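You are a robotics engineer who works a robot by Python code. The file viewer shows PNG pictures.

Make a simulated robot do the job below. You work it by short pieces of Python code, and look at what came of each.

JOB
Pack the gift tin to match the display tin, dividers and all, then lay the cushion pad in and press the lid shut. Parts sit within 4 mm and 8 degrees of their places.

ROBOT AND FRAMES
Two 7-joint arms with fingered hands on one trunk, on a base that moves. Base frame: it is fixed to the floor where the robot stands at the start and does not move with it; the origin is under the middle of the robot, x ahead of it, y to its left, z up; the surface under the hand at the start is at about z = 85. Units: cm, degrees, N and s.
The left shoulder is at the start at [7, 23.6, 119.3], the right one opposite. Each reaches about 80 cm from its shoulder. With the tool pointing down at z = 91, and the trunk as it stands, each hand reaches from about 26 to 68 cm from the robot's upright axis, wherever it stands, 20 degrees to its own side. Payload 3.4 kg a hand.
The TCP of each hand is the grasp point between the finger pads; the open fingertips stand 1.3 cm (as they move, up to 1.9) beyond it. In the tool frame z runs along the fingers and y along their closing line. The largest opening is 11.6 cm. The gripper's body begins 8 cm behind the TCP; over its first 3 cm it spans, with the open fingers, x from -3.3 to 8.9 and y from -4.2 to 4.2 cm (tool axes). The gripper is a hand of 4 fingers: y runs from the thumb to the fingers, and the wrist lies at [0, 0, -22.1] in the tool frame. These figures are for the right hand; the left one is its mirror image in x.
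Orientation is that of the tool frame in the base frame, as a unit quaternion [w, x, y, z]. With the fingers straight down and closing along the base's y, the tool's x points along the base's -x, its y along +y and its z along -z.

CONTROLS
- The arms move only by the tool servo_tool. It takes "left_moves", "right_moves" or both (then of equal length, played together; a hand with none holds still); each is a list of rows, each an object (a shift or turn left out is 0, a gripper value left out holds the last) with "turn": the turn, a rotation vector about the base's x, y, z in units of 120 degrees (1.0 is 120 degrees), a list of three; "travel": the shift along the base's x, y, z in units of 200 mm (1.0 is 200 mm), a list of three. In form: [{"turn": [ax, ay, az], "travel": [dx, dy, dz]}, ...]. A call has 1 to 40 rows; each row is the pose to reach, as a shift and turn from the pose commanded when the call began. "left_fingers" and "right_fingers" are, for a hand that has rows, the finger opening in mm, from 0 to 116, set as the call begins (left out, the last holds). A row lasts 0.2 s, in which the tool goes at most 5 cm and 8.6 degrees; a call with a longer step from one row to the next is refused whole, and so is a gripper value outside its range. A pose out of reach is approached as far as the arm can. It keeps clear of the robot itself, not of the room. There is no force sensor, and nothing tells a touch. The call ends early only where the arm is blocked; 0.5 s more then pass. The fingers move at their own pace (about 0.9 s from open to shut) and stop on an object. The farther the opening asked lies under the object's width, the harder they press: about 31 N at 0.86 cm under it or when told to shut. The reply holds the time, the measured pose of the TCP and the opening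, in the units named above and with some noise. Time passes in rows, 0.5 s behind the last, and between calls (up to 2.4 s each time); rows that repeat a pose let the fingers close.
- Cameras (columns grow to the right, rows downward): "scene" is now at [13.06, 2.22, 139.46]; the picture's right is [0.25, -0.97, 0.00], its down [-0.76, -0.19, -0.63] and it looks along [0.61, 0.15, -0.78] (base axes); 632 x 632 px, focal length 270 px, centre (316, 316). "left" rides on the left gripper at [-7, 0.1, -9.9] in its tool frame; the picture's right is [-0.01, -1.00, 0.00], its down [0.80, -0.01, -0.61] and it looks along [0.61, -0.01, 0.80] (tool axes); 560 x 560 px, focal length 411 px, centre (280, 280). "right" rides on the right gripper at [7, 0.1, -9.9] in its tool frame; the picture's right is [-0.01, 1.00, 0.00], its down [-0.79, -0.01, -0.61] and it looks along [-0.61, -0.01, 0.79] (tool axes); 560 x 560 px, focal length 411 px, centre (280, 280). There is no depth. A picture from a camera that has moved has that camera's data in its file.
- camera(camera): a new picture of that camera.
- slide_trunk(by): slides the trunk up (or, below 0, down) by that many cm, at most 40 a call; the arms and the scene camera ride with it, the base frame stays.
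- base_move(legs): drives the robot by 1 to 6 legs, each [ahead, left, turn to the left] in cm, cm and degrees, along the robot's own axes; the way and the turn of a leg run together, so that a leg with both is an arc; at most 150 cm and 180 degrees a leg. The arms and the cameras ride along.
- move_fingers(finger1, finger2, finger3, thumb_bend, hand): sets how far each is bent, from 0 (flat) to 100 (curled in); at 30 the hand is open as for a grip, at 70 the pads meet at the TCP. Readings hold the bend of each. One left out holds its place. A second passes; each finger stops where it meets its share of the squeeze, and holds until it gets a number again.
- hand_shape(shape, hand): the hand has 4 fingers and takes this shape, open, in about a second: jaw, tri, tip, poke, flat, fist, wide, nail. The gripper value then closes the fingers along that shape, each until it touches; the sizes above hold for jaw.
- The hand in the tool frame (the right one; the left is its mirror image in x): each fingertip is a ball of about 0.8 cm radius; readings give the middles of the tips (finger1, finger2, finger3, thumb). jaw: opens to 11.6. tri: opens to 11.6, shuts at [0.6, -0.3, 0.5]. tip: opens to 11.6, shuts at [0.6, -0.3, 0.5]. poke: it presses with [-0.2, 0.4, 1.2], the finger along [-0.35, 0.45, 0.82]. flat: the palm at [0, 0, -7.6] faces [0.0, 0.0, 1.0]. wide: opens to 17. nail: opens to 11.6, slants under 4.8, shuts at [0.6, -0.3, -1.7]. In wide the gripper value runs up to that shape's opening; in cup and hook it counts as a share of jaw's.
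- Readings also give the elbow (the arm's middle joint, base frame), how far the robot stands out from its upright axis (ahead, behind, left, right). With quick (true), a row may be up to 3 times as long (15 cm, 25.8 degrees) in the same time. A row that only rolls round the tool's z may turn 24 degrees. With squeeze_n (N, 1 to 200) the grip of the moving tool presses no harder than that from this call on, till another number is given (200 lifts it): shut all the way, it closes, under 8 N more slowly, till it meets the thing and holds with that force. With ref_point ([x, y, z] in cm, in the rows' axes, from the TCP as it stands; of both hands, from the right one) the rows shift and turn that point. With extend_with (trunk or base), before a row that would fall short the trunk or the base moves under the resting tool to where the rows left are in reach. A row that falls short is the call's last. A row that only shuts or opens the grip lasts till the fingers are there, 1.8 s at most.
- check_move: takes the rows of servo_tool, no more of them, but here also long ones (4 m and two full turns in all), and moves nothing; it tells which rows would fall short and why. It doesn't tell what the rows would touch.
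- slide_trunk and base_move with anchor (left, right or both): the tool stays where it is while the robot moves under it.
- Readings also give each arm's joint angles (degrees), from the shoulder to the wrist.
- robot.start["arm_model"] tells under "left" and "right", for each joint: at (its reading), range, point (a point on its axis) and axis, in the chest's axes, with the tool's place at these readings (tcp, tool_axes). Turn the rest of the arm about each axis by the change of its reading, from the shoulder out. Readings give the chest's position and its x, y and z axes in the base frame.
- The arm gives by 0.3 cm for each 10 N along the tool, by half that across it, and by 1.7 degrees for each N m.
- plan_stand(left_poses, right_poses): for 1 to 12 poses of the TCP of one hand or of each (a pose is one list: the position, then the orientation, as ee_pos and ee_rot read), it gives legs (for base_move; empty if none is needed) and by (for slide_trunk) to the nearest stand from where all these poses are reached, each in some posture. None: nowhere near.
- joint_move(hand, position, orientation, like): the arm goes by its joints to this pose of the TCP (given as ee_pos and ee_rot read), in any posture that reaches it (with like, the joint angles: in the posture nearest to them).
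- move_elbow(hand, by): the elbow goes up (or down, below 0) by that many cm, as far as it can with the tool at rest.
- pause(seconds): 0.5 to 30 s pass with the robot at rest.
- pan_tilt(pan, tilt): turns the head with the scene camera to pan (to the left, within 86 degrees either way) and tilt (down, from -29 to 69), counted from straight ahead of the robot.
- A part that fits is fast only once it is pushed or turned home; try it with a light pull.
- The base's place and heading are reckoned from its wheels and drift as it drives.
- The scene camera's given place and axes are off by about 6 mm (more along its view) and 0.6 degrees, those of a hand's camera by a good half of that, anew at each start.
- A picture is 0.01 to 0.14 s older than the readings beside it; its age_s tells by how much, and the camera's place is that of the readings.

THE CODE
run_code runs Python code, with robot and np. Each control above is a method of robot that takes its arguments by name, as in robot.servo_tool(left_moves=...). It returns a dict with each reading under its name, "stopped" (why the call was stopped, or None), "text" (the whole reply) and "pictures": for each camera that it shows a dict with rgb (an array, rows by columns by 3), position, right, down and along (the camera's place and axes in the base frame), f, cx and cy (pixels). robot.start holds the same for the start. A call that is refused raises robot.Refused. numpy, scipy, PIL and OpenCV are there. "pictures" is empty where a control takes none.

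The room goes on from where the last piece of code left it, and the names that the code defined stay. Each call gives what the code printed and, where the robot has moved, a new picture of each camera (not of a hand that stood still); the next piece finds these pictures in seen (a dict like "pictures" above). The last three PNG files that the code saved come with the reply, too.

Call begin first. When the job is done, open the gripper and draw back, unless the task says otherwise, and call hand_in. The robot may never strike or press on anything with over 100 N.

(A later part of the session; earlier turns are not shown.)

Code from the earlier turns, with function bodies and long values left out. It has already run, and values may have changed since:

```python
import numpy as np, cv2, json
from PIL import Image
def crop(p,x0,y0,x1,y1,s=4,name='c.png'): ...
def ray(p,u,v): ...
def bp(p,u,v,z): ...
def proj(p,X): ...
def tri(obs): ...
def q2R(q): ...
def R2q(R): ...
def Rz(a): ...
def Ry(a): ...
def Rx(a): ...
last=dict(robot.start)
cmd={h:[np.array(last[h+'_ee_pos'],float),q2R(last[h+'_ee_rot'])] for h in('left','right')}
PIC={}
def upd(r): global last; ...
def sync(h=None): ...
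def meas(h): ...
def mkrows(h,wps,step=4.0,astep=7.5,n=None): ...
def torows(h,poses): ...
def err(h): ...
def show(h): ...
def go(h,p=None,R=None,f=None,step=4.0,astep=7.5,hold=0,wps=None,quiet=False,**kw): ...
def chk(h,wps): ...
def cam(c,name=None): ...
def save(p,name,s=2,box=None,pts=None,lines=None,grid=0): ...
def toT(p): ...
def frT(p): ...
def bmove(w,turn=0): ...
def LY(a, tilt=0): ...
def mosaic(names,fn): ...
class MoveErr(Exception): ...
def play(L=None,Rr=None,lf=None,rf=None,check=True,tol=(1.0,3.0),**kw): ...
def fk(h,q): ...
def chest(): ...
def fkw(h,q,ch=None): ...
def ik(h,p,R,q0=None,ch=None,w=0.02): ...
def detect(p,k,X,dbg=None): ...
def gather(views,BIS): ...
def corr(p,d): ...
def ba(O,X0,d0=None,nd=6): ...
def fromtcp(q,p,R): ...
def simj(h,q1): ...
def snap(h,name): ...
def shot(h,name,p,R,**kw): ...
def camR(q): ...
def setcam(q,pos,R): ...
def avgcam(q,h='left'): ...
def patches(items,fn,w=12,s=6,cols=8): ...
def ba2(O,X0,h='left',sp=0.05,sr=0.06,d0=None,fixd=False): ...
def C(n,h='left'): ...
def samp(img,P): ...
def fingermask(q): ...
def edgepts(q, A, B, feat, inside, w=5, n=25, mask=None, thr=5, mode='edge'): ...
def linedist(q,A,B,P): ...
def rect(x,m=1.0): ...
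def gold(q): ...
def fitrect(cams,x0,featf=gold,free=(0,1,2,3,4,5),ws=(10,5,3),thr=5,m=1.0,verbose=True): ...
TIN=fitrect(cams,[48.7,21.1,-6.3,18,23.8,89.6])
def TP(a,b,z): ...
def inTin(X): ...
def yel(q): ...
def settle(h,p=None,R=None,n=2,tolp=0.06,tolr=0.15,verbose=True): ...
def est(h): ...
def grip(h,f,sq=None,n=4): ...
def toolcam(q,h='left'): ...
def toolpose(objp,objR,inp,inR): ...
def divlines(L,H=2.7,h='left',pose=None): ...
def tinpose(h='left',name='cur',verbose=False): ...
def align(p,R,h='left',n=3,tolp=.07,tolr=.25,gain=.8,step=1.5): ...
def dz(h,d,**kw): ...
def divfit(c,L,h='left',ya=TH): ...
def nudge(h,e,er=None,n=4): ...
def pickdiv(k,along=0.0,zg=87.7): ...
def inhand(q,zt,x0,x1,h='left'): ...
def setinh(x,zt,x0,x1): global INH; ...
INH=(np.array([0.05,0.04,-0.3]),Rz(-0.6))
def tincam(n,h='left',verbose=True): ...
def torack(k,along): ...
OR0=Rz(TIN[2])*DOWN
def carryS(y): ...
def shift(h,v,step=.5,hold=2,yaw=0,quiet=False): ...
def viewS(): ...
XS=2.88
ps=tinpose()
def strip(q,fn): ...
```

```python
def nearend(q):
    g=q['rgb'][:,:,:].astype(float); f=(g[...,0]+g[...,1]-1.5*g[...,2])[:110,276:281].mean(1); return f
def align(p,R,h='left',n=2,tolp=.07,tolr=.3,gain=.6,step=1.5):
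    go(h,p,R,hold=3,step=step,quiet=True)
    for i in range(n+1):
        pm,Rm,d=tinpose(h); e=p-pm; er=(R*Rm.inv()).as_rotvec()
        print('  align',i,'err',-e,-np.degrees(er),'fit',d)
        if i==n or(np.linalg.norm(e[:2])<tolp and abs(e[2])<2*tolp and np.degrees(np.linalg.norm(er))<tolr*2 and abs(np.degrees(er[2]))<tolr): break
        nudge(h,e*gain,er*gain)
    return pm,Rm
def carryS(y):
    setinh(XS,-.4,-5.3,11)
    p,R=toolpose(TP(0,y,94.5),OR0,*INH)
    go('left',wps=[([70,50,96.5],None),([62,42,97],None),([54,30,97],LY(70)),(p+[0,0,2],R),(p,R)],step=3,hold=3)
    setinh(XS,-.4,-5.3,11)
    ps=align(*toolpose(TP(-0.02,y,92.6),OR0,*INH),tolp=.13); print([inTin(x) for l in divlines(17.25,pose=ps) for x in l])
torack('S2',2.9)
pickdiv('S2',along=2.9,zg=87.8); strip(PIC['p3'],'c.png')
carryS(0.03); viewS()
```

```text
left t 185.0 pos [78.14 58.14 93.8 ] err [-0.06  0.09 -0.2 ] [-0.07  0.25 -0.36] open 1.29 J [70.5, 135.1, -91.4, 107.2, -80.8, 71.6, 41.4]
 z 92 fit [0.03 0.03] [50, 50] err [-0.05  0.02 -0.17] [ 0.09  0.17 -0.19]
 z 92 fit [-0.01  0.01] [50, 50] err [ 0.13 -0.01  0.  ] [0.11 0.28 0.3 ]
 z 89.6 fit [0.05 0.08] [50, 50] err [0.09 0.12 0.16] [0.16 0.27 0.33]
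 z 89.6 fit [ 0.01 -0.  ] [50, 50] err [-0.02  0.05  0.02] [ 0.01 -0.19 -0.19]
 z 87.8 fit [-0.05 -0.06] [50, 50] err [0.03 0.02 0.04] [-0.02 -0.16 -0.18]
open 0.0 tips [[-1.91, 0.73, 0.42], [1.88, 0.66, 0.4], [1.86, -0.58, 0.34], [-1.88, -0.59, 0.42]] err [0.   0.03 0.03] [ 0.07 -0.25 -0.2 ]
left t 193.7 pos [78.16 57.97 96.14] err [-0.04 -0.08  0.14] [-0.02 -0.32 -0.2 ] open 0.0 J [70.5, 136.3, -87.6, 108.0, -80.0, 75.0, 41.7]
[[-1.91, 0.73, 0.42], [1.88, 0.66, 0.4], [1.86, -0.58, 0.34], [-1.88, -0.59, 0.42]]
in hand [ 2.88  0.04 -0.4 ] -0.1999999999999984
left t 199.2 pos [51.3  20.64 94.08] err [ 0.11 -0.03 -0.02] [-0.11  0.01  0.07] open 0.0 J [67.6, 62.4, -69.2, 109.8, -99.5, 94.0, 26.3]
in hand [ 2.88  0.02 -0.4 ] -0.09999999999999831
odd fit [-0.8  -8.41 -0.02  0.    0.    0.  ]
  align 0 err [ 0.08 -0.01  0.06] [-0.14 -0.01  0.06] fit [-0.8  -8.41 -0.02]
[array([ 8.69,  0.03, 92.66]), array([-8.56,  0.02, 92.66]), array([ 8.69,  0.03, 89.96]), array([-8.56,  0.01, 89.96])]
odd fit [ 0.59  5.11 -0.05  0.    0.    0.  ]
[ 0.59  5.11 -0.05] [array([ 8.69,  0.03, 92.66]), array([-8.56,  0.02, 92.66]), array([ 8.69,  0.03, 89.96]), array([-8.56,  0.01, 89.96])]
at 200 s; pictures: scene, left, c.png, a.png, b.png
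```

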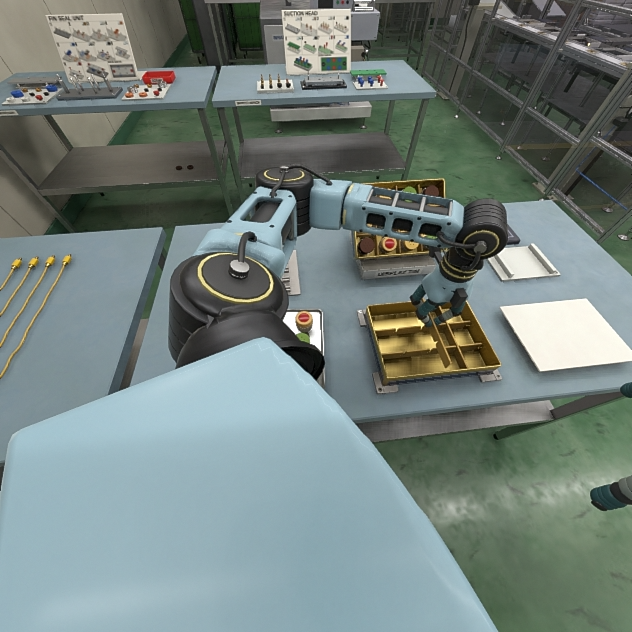

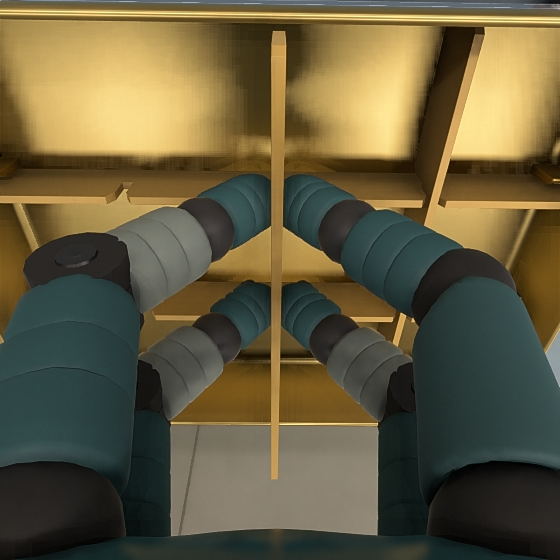

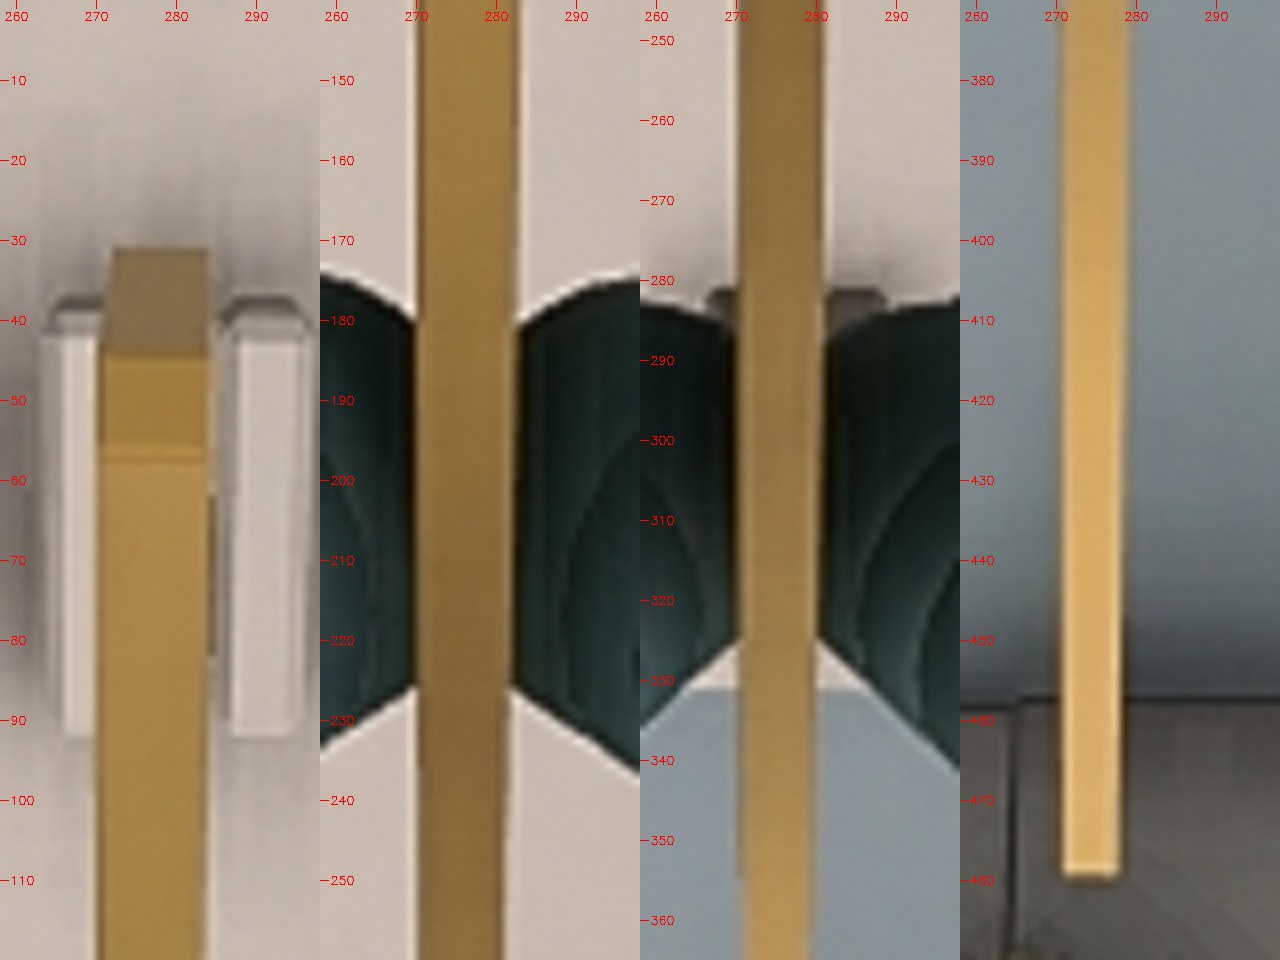

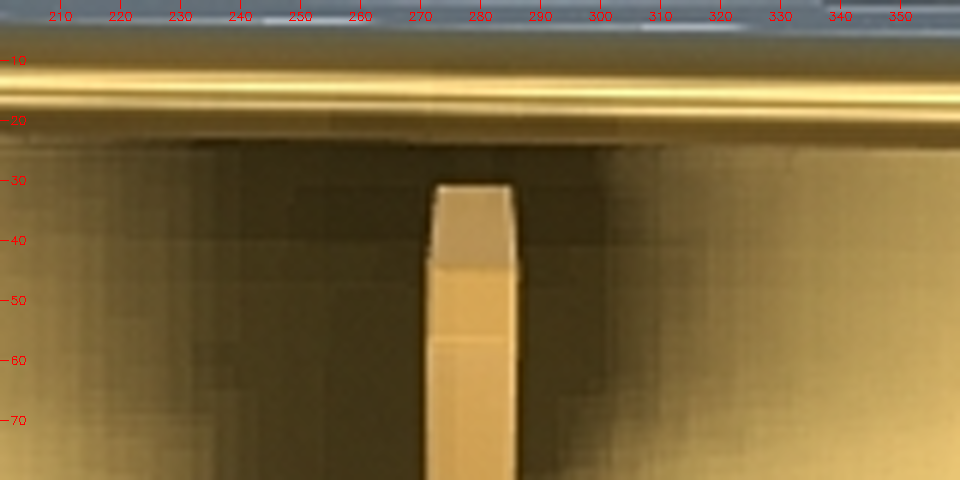

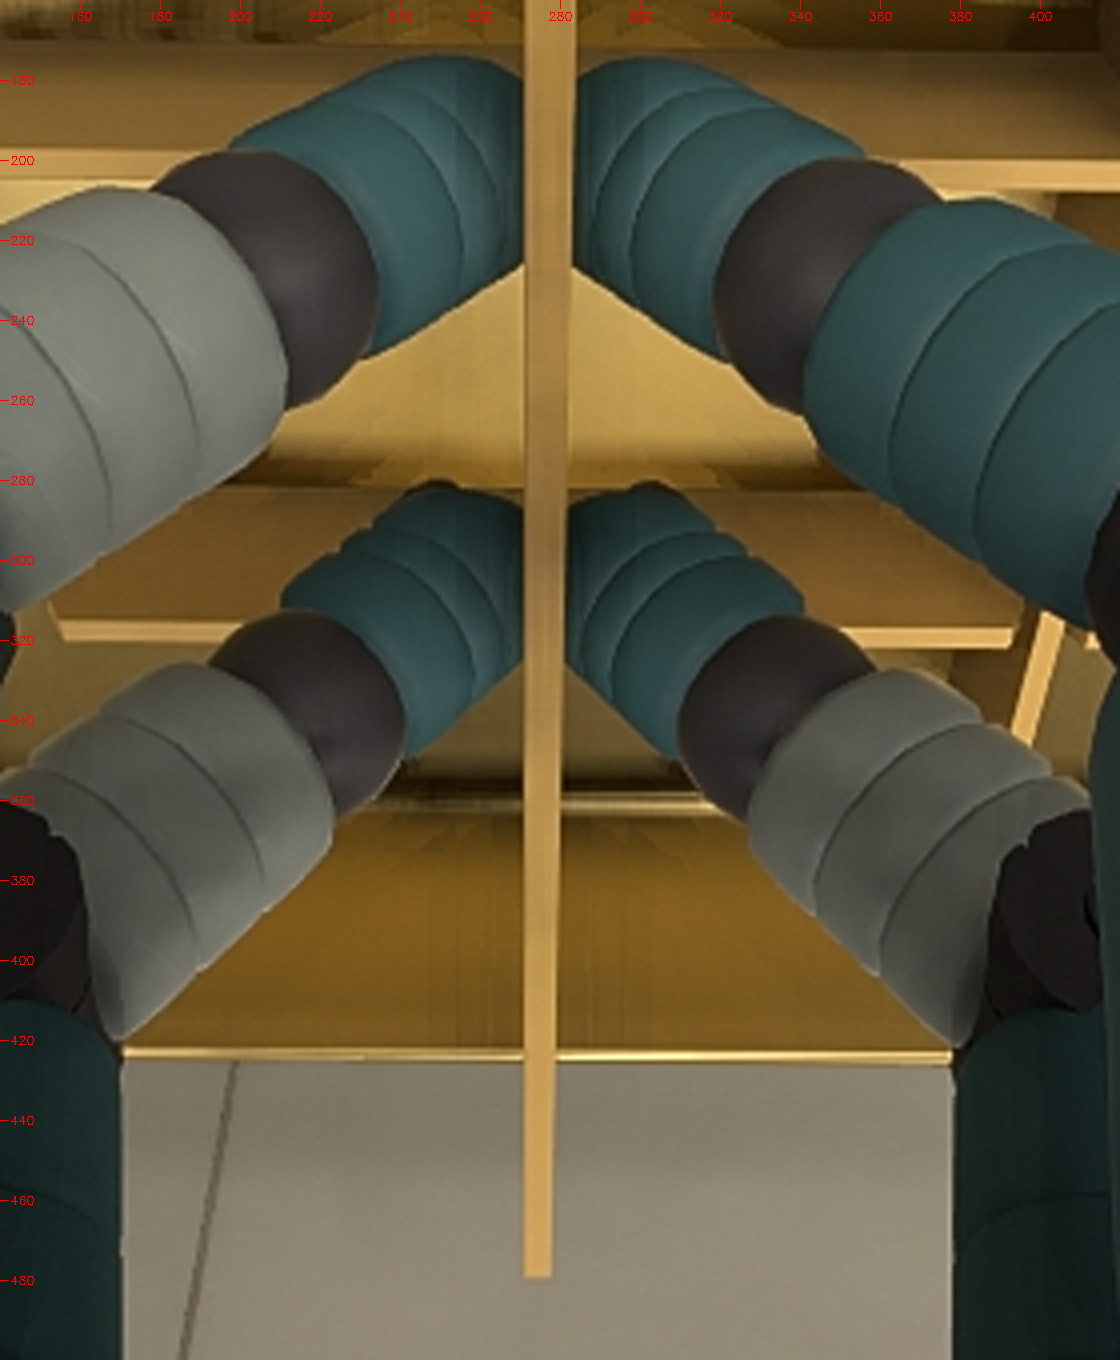

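```python
shift('left',[-0.04,0.03,-1.7],step=.4); snap('left','d1')
shift('left',[0,0,-1.2],step=.3); snap('left','d2')
print([inTin(x) for l in divlines(17.25) for x in l]); print(last['left_fingertips'])
strip(PIC['d2'],'b.png')
```

```text
left t 201.8 pos [51.26 20.67 90.54] err [ 0.13 -0.06  0.04] [-0.11  0.01  0.08] open 0.0 J [64.0, 61.8, -71.3, 108.6, -103.0, 89.5, 26.0]
left t 203.1 pos [51.2  20.59 89.34] err [ 0.07 -0.14  0.04] [-0.11  0.01 -0.03] open 0.0 J [62.9, 61.3, -71.9, 107.8, -104.1, 88.1, 25.8]
[array([ 8.59, -0.04, 89.76]), array([-8.66, -0.04, 89.76]), array([ 8.59, -0.05, 87.06]), array([-8.66, -0.04, 87.06])]
[[-1.91, 0.73, 0.42], [1.88, 0.66, 0.4], [1.86, -0.58, 0.34], [-1.88, -0.59, 0.42]]
at 203 s; pictures: scene, left, b.png
```

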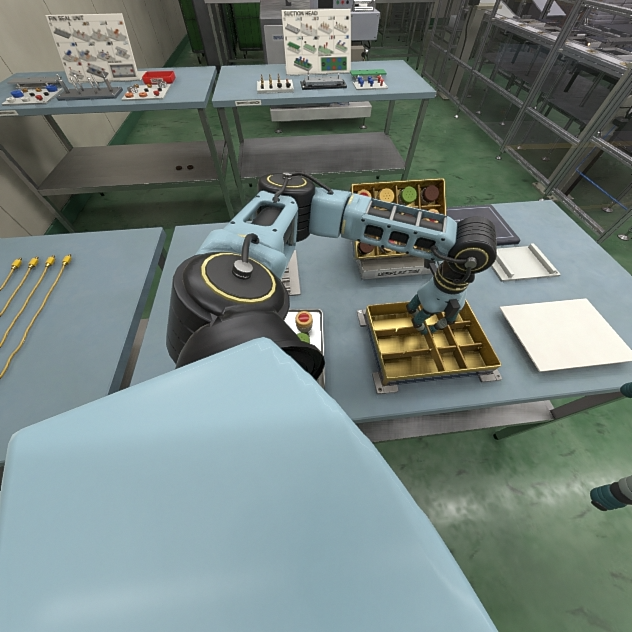

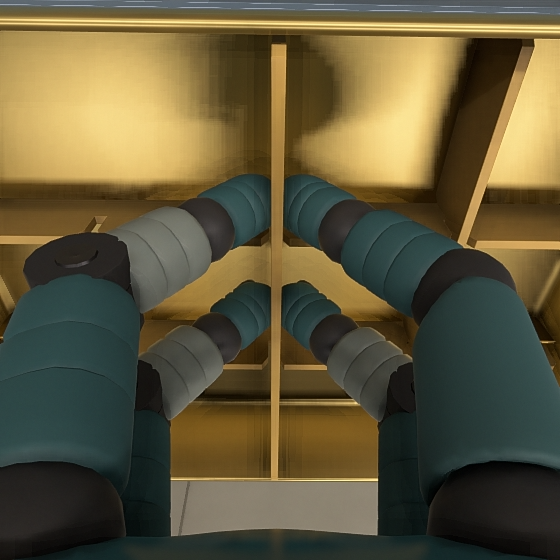

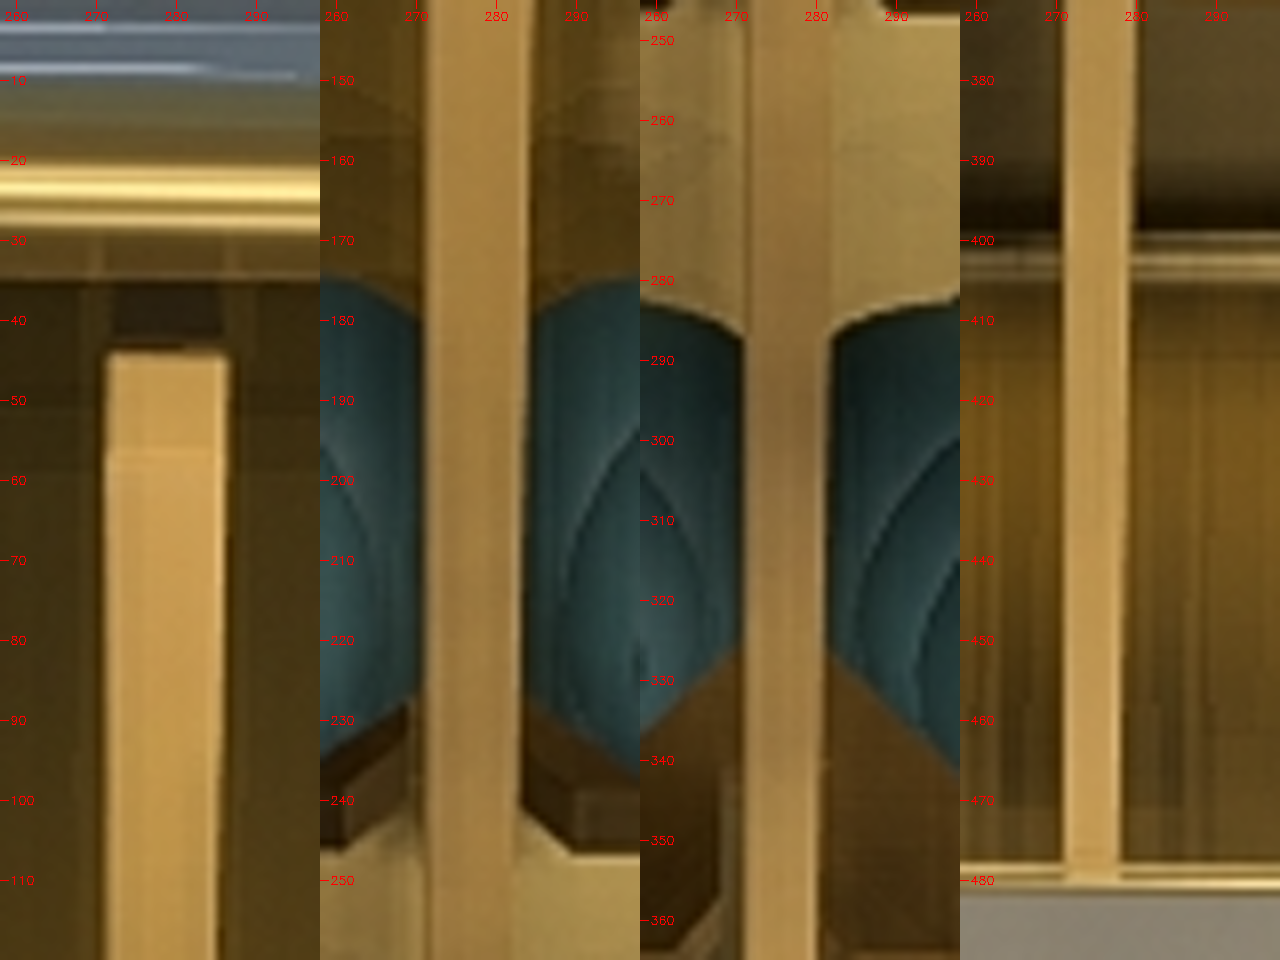

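```python
shift('left',[0.04,0.05,-0.9],step=.25); snap('left','d1')
shift('left',[0,0,-0.85],step=.25); snap('left','d2'); print(last['left_fingertips'])
grip('left',12,n=4); snap('left','d3')
dz('left',4,step=1.5); shot('left','d4',TP(3,2,98),LY(0),f=80)
mosaic(['d1','d2','d3','d4'],'a.png')
```

```text
left t 204.4 pos [51.21 20.7  88.44] err [ 0.03 -0.07  0.04] [-0.11  0.01  0.08] open 0.0 J [62.0, 61.2, -72.4, 107.3, -104.9, 86.9, 25.6]
left t 205.7 pos [51.32 20.63 87.5 ] err [ 0.14 -0.14 -0.05] [-0.11  0.01  0.08] open 0.0 J [61.3, 61.0, -72.8, 106.9, -105.6, 85.9, 25.4]
[[-1.91, 0.73, 0.42], [1.88, 0.66, 0.4], [1.86, -0.58, 0.34], [-1.88, -0.59, 0.42]]
open 1.17 tips [[-1.92, 1.35, 0.53], [1.88, 1.35, 0.53], [1.93, -1.46, 0.48], [-1.78, -1.44, 0.44]] err [ 0.14 -0.14 -0.03] [-0.11  0.01  0.08]
left t 208.5 pos [51.25 20.69 91.47] err [ 0.07 -0.08 -0.08] [-0.12 -0.11  0.08] open 1.17 J [64.6, 61.9, -70.1, 109.0, -102.2, 91.0, 26.1]
at 210 s; pictures: scene, left, a.png
```

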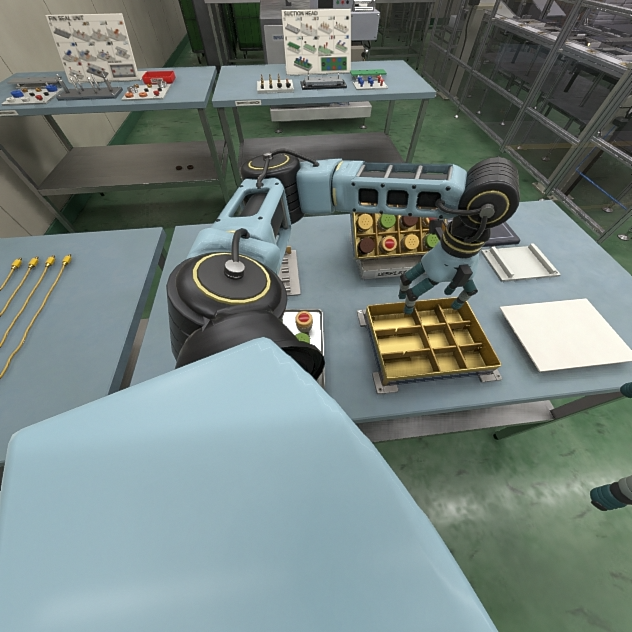

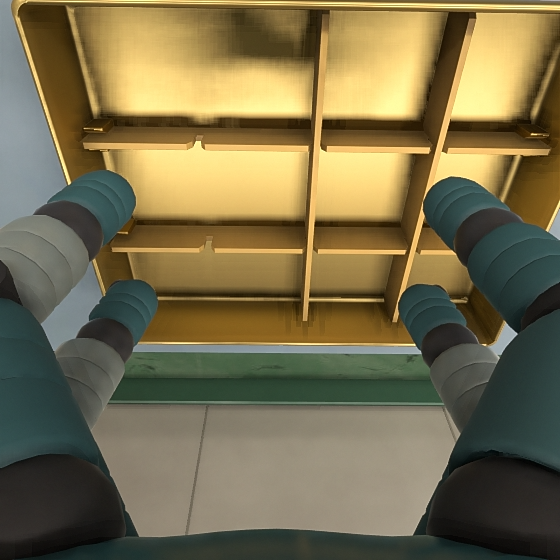

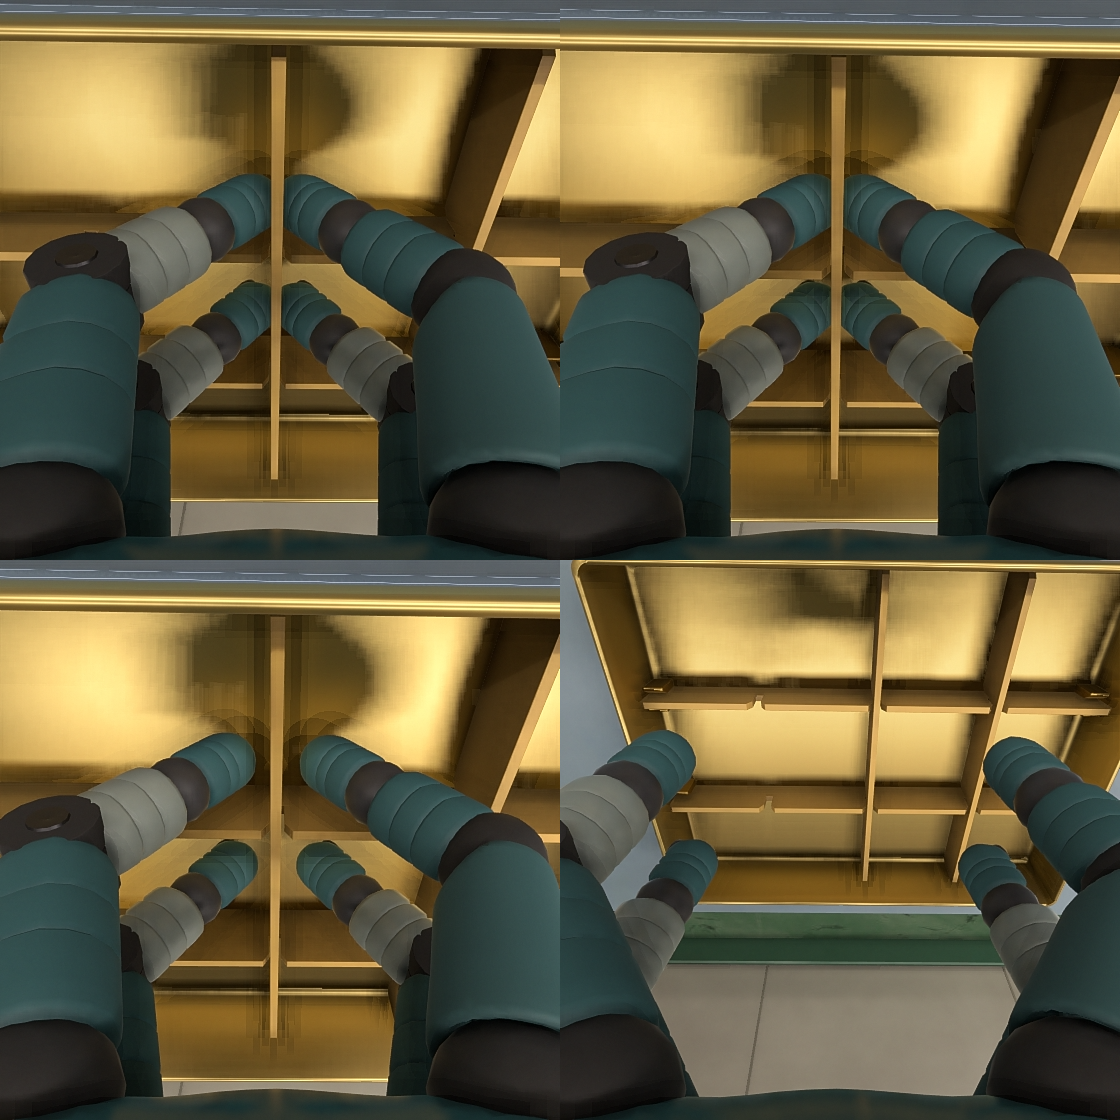

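```python
torack('S3',2.9)
pickdiv('S3',along=2.9,zg=87.8); strip(PIC['p3'],'c.png')
carryS(6.0); viewS()
```

```text
left t 215.2 pos [85.15 57.17 94.17] err [-0.01 -0.17  0.17] [ 0.    0.   -0.04] open 1.4 J [69.7, 123.0, -89.4, 86.8, -77.7, 74.2, 33.4]
 z 92 fit [-0.06 -0.05] [50, 50] err [ 0.08 -0.08  0.16] [-0.04  0.09  0.02]
 z 92 fit [0.03 0.05] [50, 50] err [ 0.02  0.08 -0.01] [ 0.03 -0.02  0.06]
 z 89.6 fit [0.01 0.02] [50, 50] err [-0.02  0.06 -0.08] [0.05 0.01 0.05]
 z 87.8 fit [0.03 0.05] [50, 50] err [-0.07 -0.08  0.04] [-0.01 -0.04  0.06]
open 0.0 tips [[-1.84, 0.81, 0.39], [1.81, 0.69, 0.39], [1.92, -0.58, 0.35], [-1.8, -0.59, 0.39]] err [-0.   -0.08  0.01] [ 0.08 -0.09 -0.2 ]
left t 223.1 pos [85.15 57.2  95.91] err [-0.01 -0.14 -0.09] [ 0.08 -0.08  0.05] open 0.0 J [69.2, 124.2, -86.2, 87.7, -77.7, 77.0, 33.8]
[[-1.84, 0.81, 0.39], [1.81, 0.69, 0.39], [1.98, -0.7, 0.35], [-1.8, -0.59, 0.39]]
in hand [ 2.88  0.   -0.4 ] -1.4999999999999996
left t 229.0 pos [51.75 26.63 93.97] err [-0.04  0.05 -0.13] [-0.11  0.12 -0.01] open 0.0 J [64.3, 74.5, -68.4, 123.1, -97.6, 90.7, 27.0]
in hand [ 2.88 -0.03 -0.4 ] -1.2999999999999994
  align 0 err [-0.14  0.1  -0.13] [-0.18  0.13 -0.28] fit [ 0.11 -0.05  0.1 ]
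  align 1 err [ 0.19 -0.06  0.13] [-0.2   0.13 -0.24] fit [-0.15  0.07  0.05]
  align 2 err [ 0.01 -0.07  0.02] [-0.11  0.2   0.06] fit [-0.02 -0.    0.27]
[array([ 8.62,  5.93, 92.6 ]), array([-8.63,  5.92, 92.66]), array([ 8.61,  5.93, 89.9 ]), array([-8.64,  5.91, 89.96])]
[-0.01 -0.01  0.3 ] [array([ 8.62,  5.93, 92.6 ]), array([-8.63,  5.92, 92.66]), array([ 8.61,  5.93, 89.9 ]), array([-8.64,  5.92, 89.96])]
at 232 s; pictures: scene, left, c.png, a.png, b.png
```

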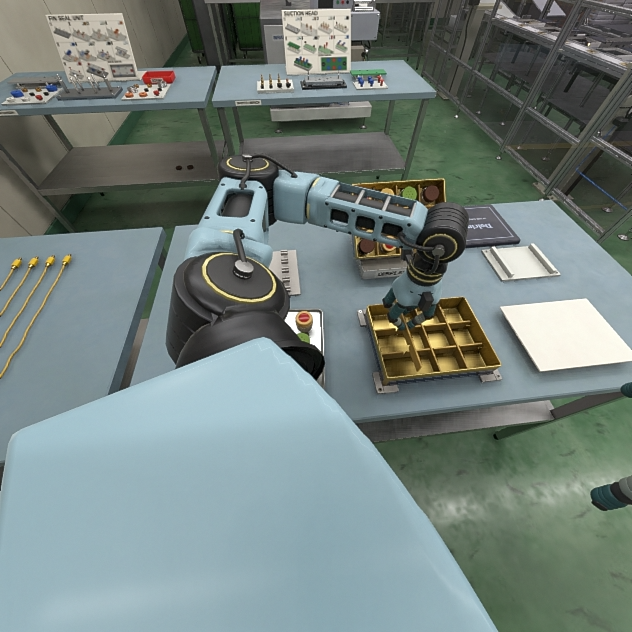

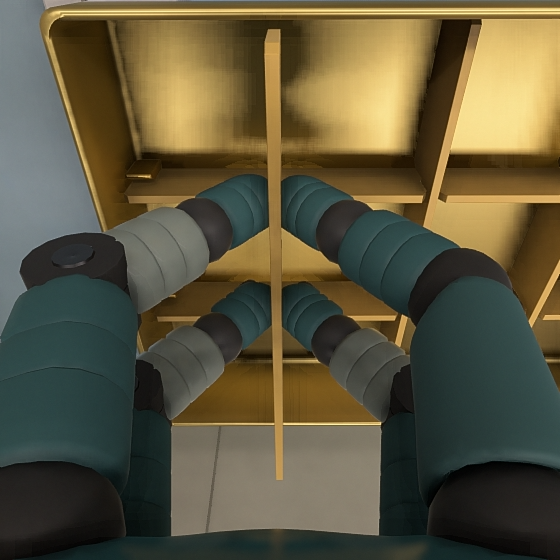

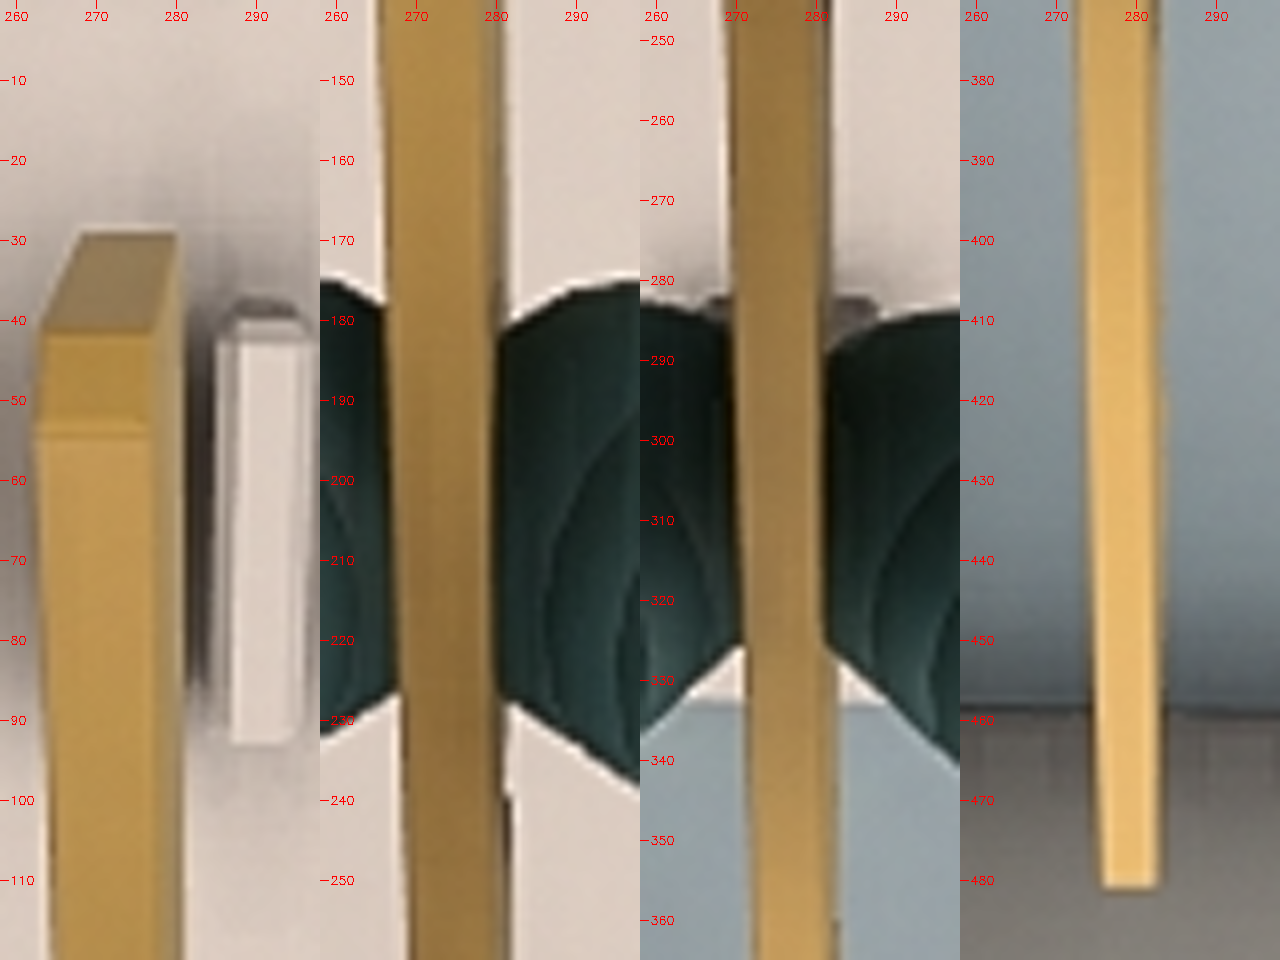

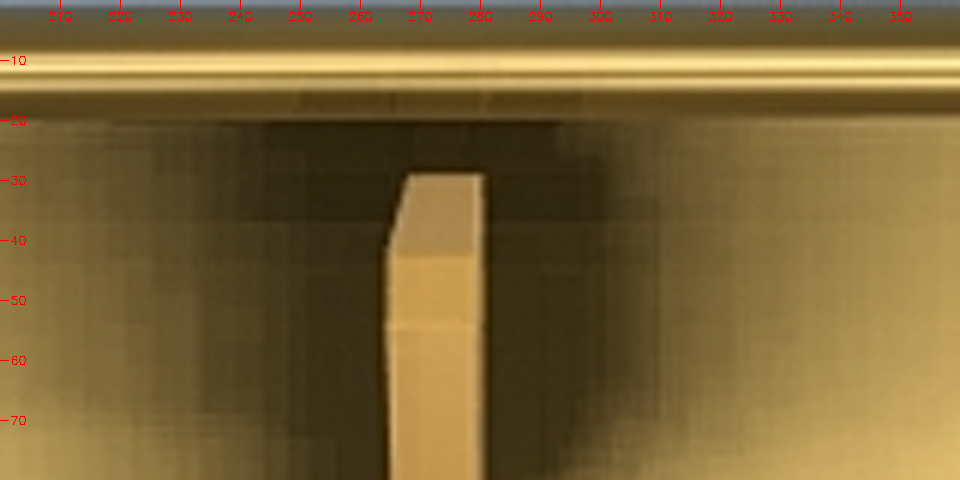

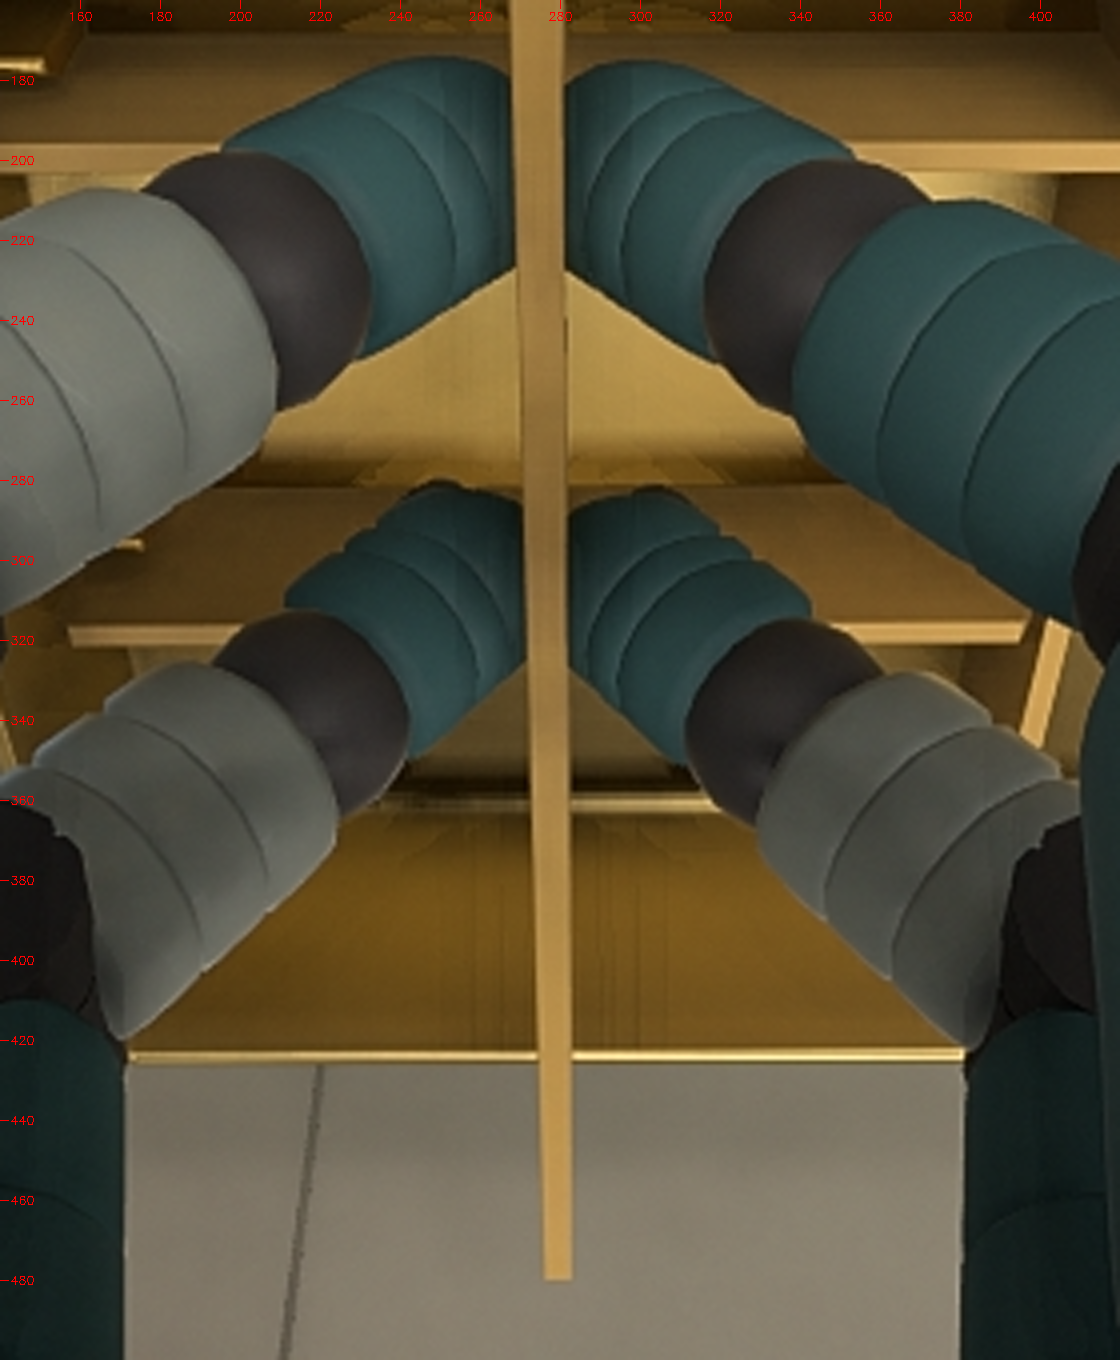

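```python
shift('left',[0,0.06,-1.7],step=.4); snap('left','d1')
shift('left',[0,0,-1.15],step=.3); snap('left','d2')
print([inTin(x) for l in divlines(17.25) for x in l]); print(last['left_fingertips'])
strip(PIC['d2'],'b.png'); save(PIC['d2'],'a.png',6,(240,220,320,390),grid=10)
```

```text
left t 233.4 pos [51.86 26.75 90.38] err [ 0.08  0.07 -0.12] [-0.14 -0.34  0.25] open 0.0 J [60.4, 73.9, -70.9, 122.0, -102.2, 86.2, 27.4]
left t 234.9 pos [51.78 26.5  89.16] err [ 0.   -0.18 -0.19] [-0.13 -0.22  0.25] open 0.0 J [59.2, 73.3, -71.6, 121.2, -103.6, 84.8, 27.3]
[array([ 8.6 ,  6.02, 89.64]), array([-8.65,  5.92, 89.58]), array([ 8.61,  6.02, 86.94]), array([-8.64,  5.92, 86.88])]
[[-1.84, 0.81, 0.39], [1.81, 0.69, 0.39], [1.98, -0.7, 0.35], [-1.8, -0.59, 0.39]]
at 235 s; pictures: scene, left, b.png, a.png
```

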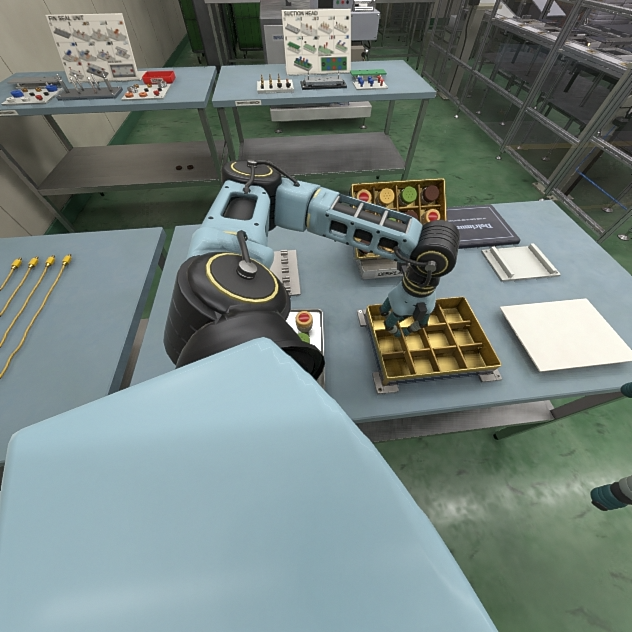

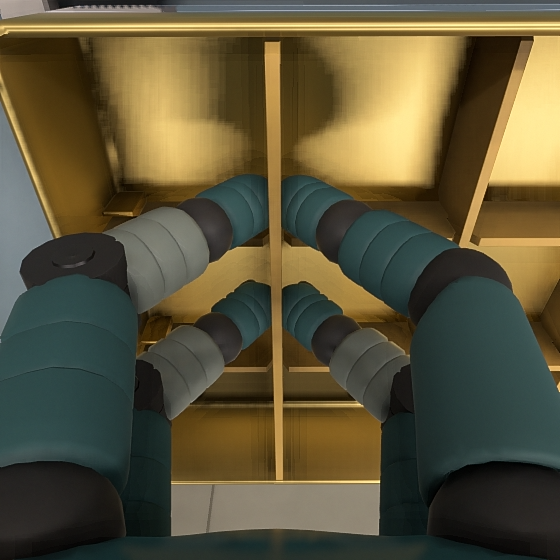

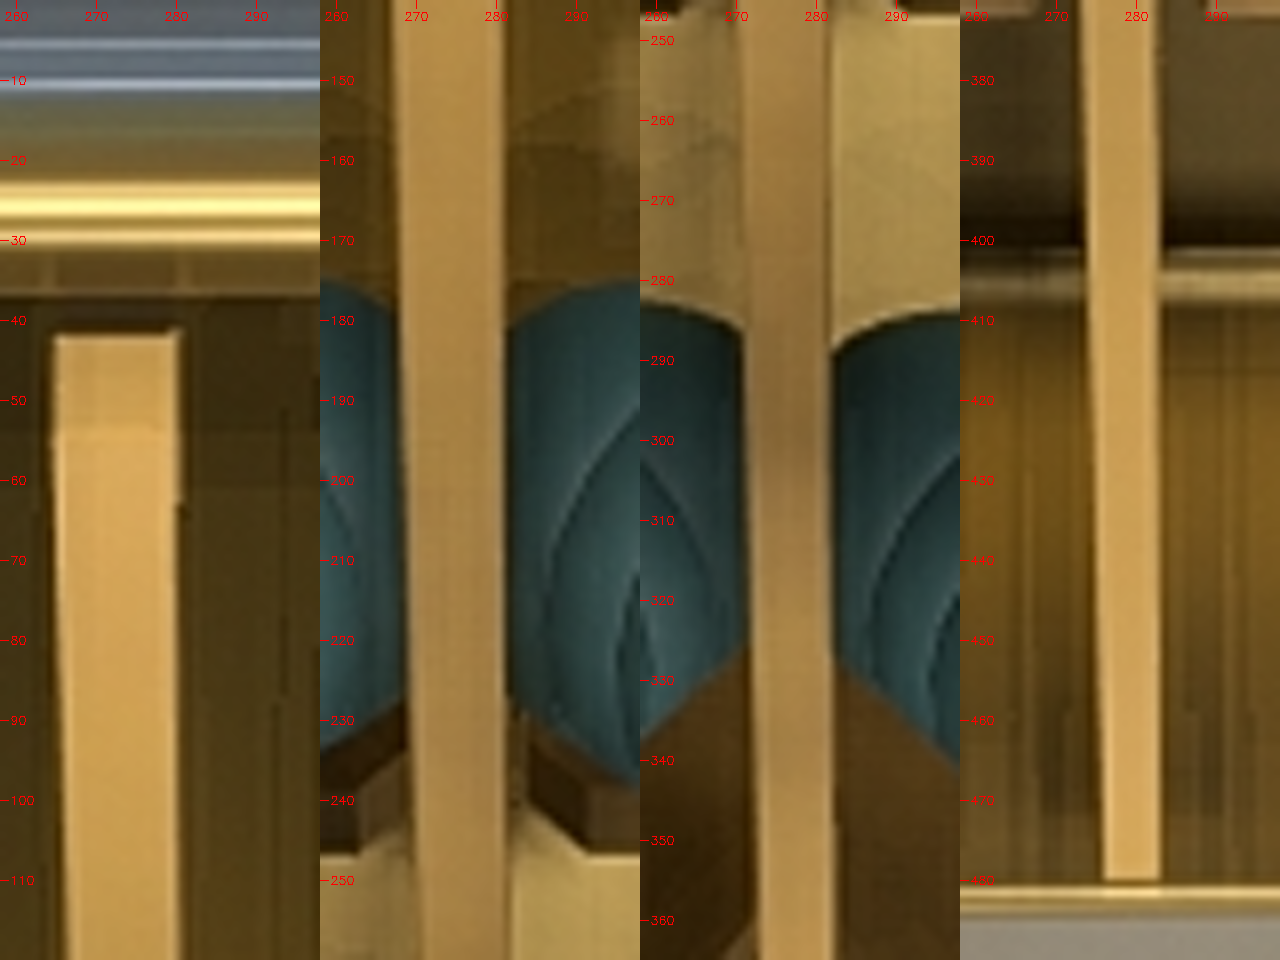

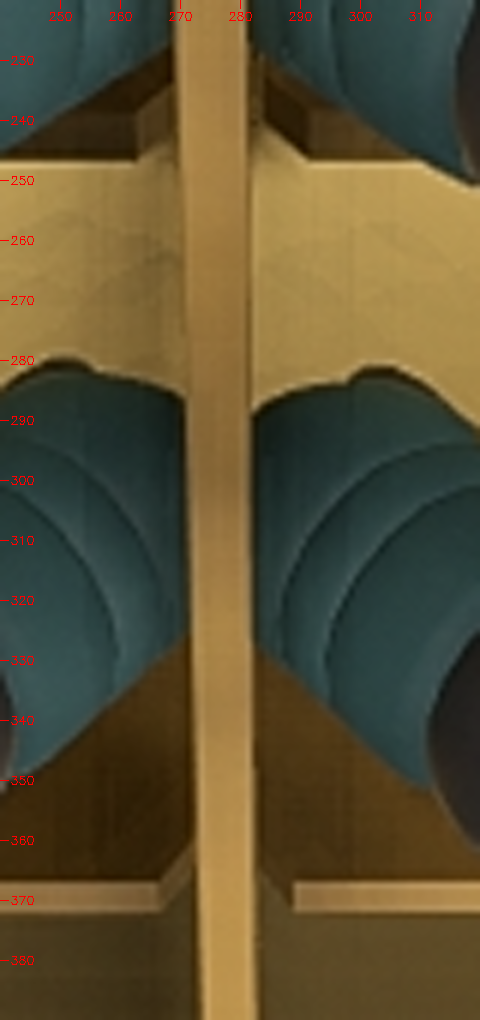

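```python
shift('left',[-0.02,-0.02,-0.85],step=.25); snap('left','d1')
shift('left',[0,0,-0.8],step=.25); snap('left','d2'); print(last['left_fingertips'])
grip('left',12,n=4); snap('left','d3')
dz('left',4,step=1.5); shot('left','e1',TP(4,0,101),LY(0,-10),f=116)
shot('left','e2',TP(0,2,103),LY(90,-15))
mosaic(['d2','d3'],'a.png')
ls=[(TP(x,-11.4,87.85),TP(x,11.4,87.85)) for x in(-2.98,2.98)]+[(TP(-8.5,y,87.85),TP(8.5,y,87.85)) for y in(-5.95,0,5.95)]
save(tincam('e1'),'b.png',2,(0,0,560,440),lines=ls); save(tincam('e2'),'c.png',2,(0,0,560,480),lines=ls)
```

```text
left t 236.1 pos [51.8  26.61 88.52] err [ 0.04 -0.05  0.02] [-0.14 -0.34  0.25] open 0.0 J [58.4, 72.9, -72.2, 120.7, -104.5, 83.8, 27.3]
left t 237.4 pos [51.79 26.72 87.56] err [ 0.03  0.06 -0.14] [-0.13 -0.22  0.25] open 0.0 J [57.5, 72.7, -72.7, 120.2, -105.5, 82.7, 27.3]
[[-1.84, 0.81, 0.39], [1.81, 0.69, 0.39], [1.98, -0.7, 0.35], [-1.83, -0.56, 0.5]]
open 1.11 tips [[-1.94, 1.31, 0.41], [1.88, 1.41, 0.47], [1.92, -1.5, 0.38], [-1.78, -1.38, 0.52]] err [ 0.03  0.05 -0.13] [-0.13 -0.22  0.25]
left t 240.1 pos [51.8  26.65 91.57] err [ 0.04 -0.01 -0.13] [-0.25 -0.33  0.36] open 1.11 J [60.9, 74.0, -69.2, 122.6, -100.9, 87.9, 27.6]
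[(0, 25, 0.0), (2, 19, -0.4), (3, 13, 1.1)]
fit [-0.05 -0.02 -0.02]
[(0, 25, -0.2), (1, 25, 0.2), (2, 25, -0.0)]
fit [-0.1   0.03  0.01]
at 245 s; pictures: scene, left, a.png, b.png, c.png
```

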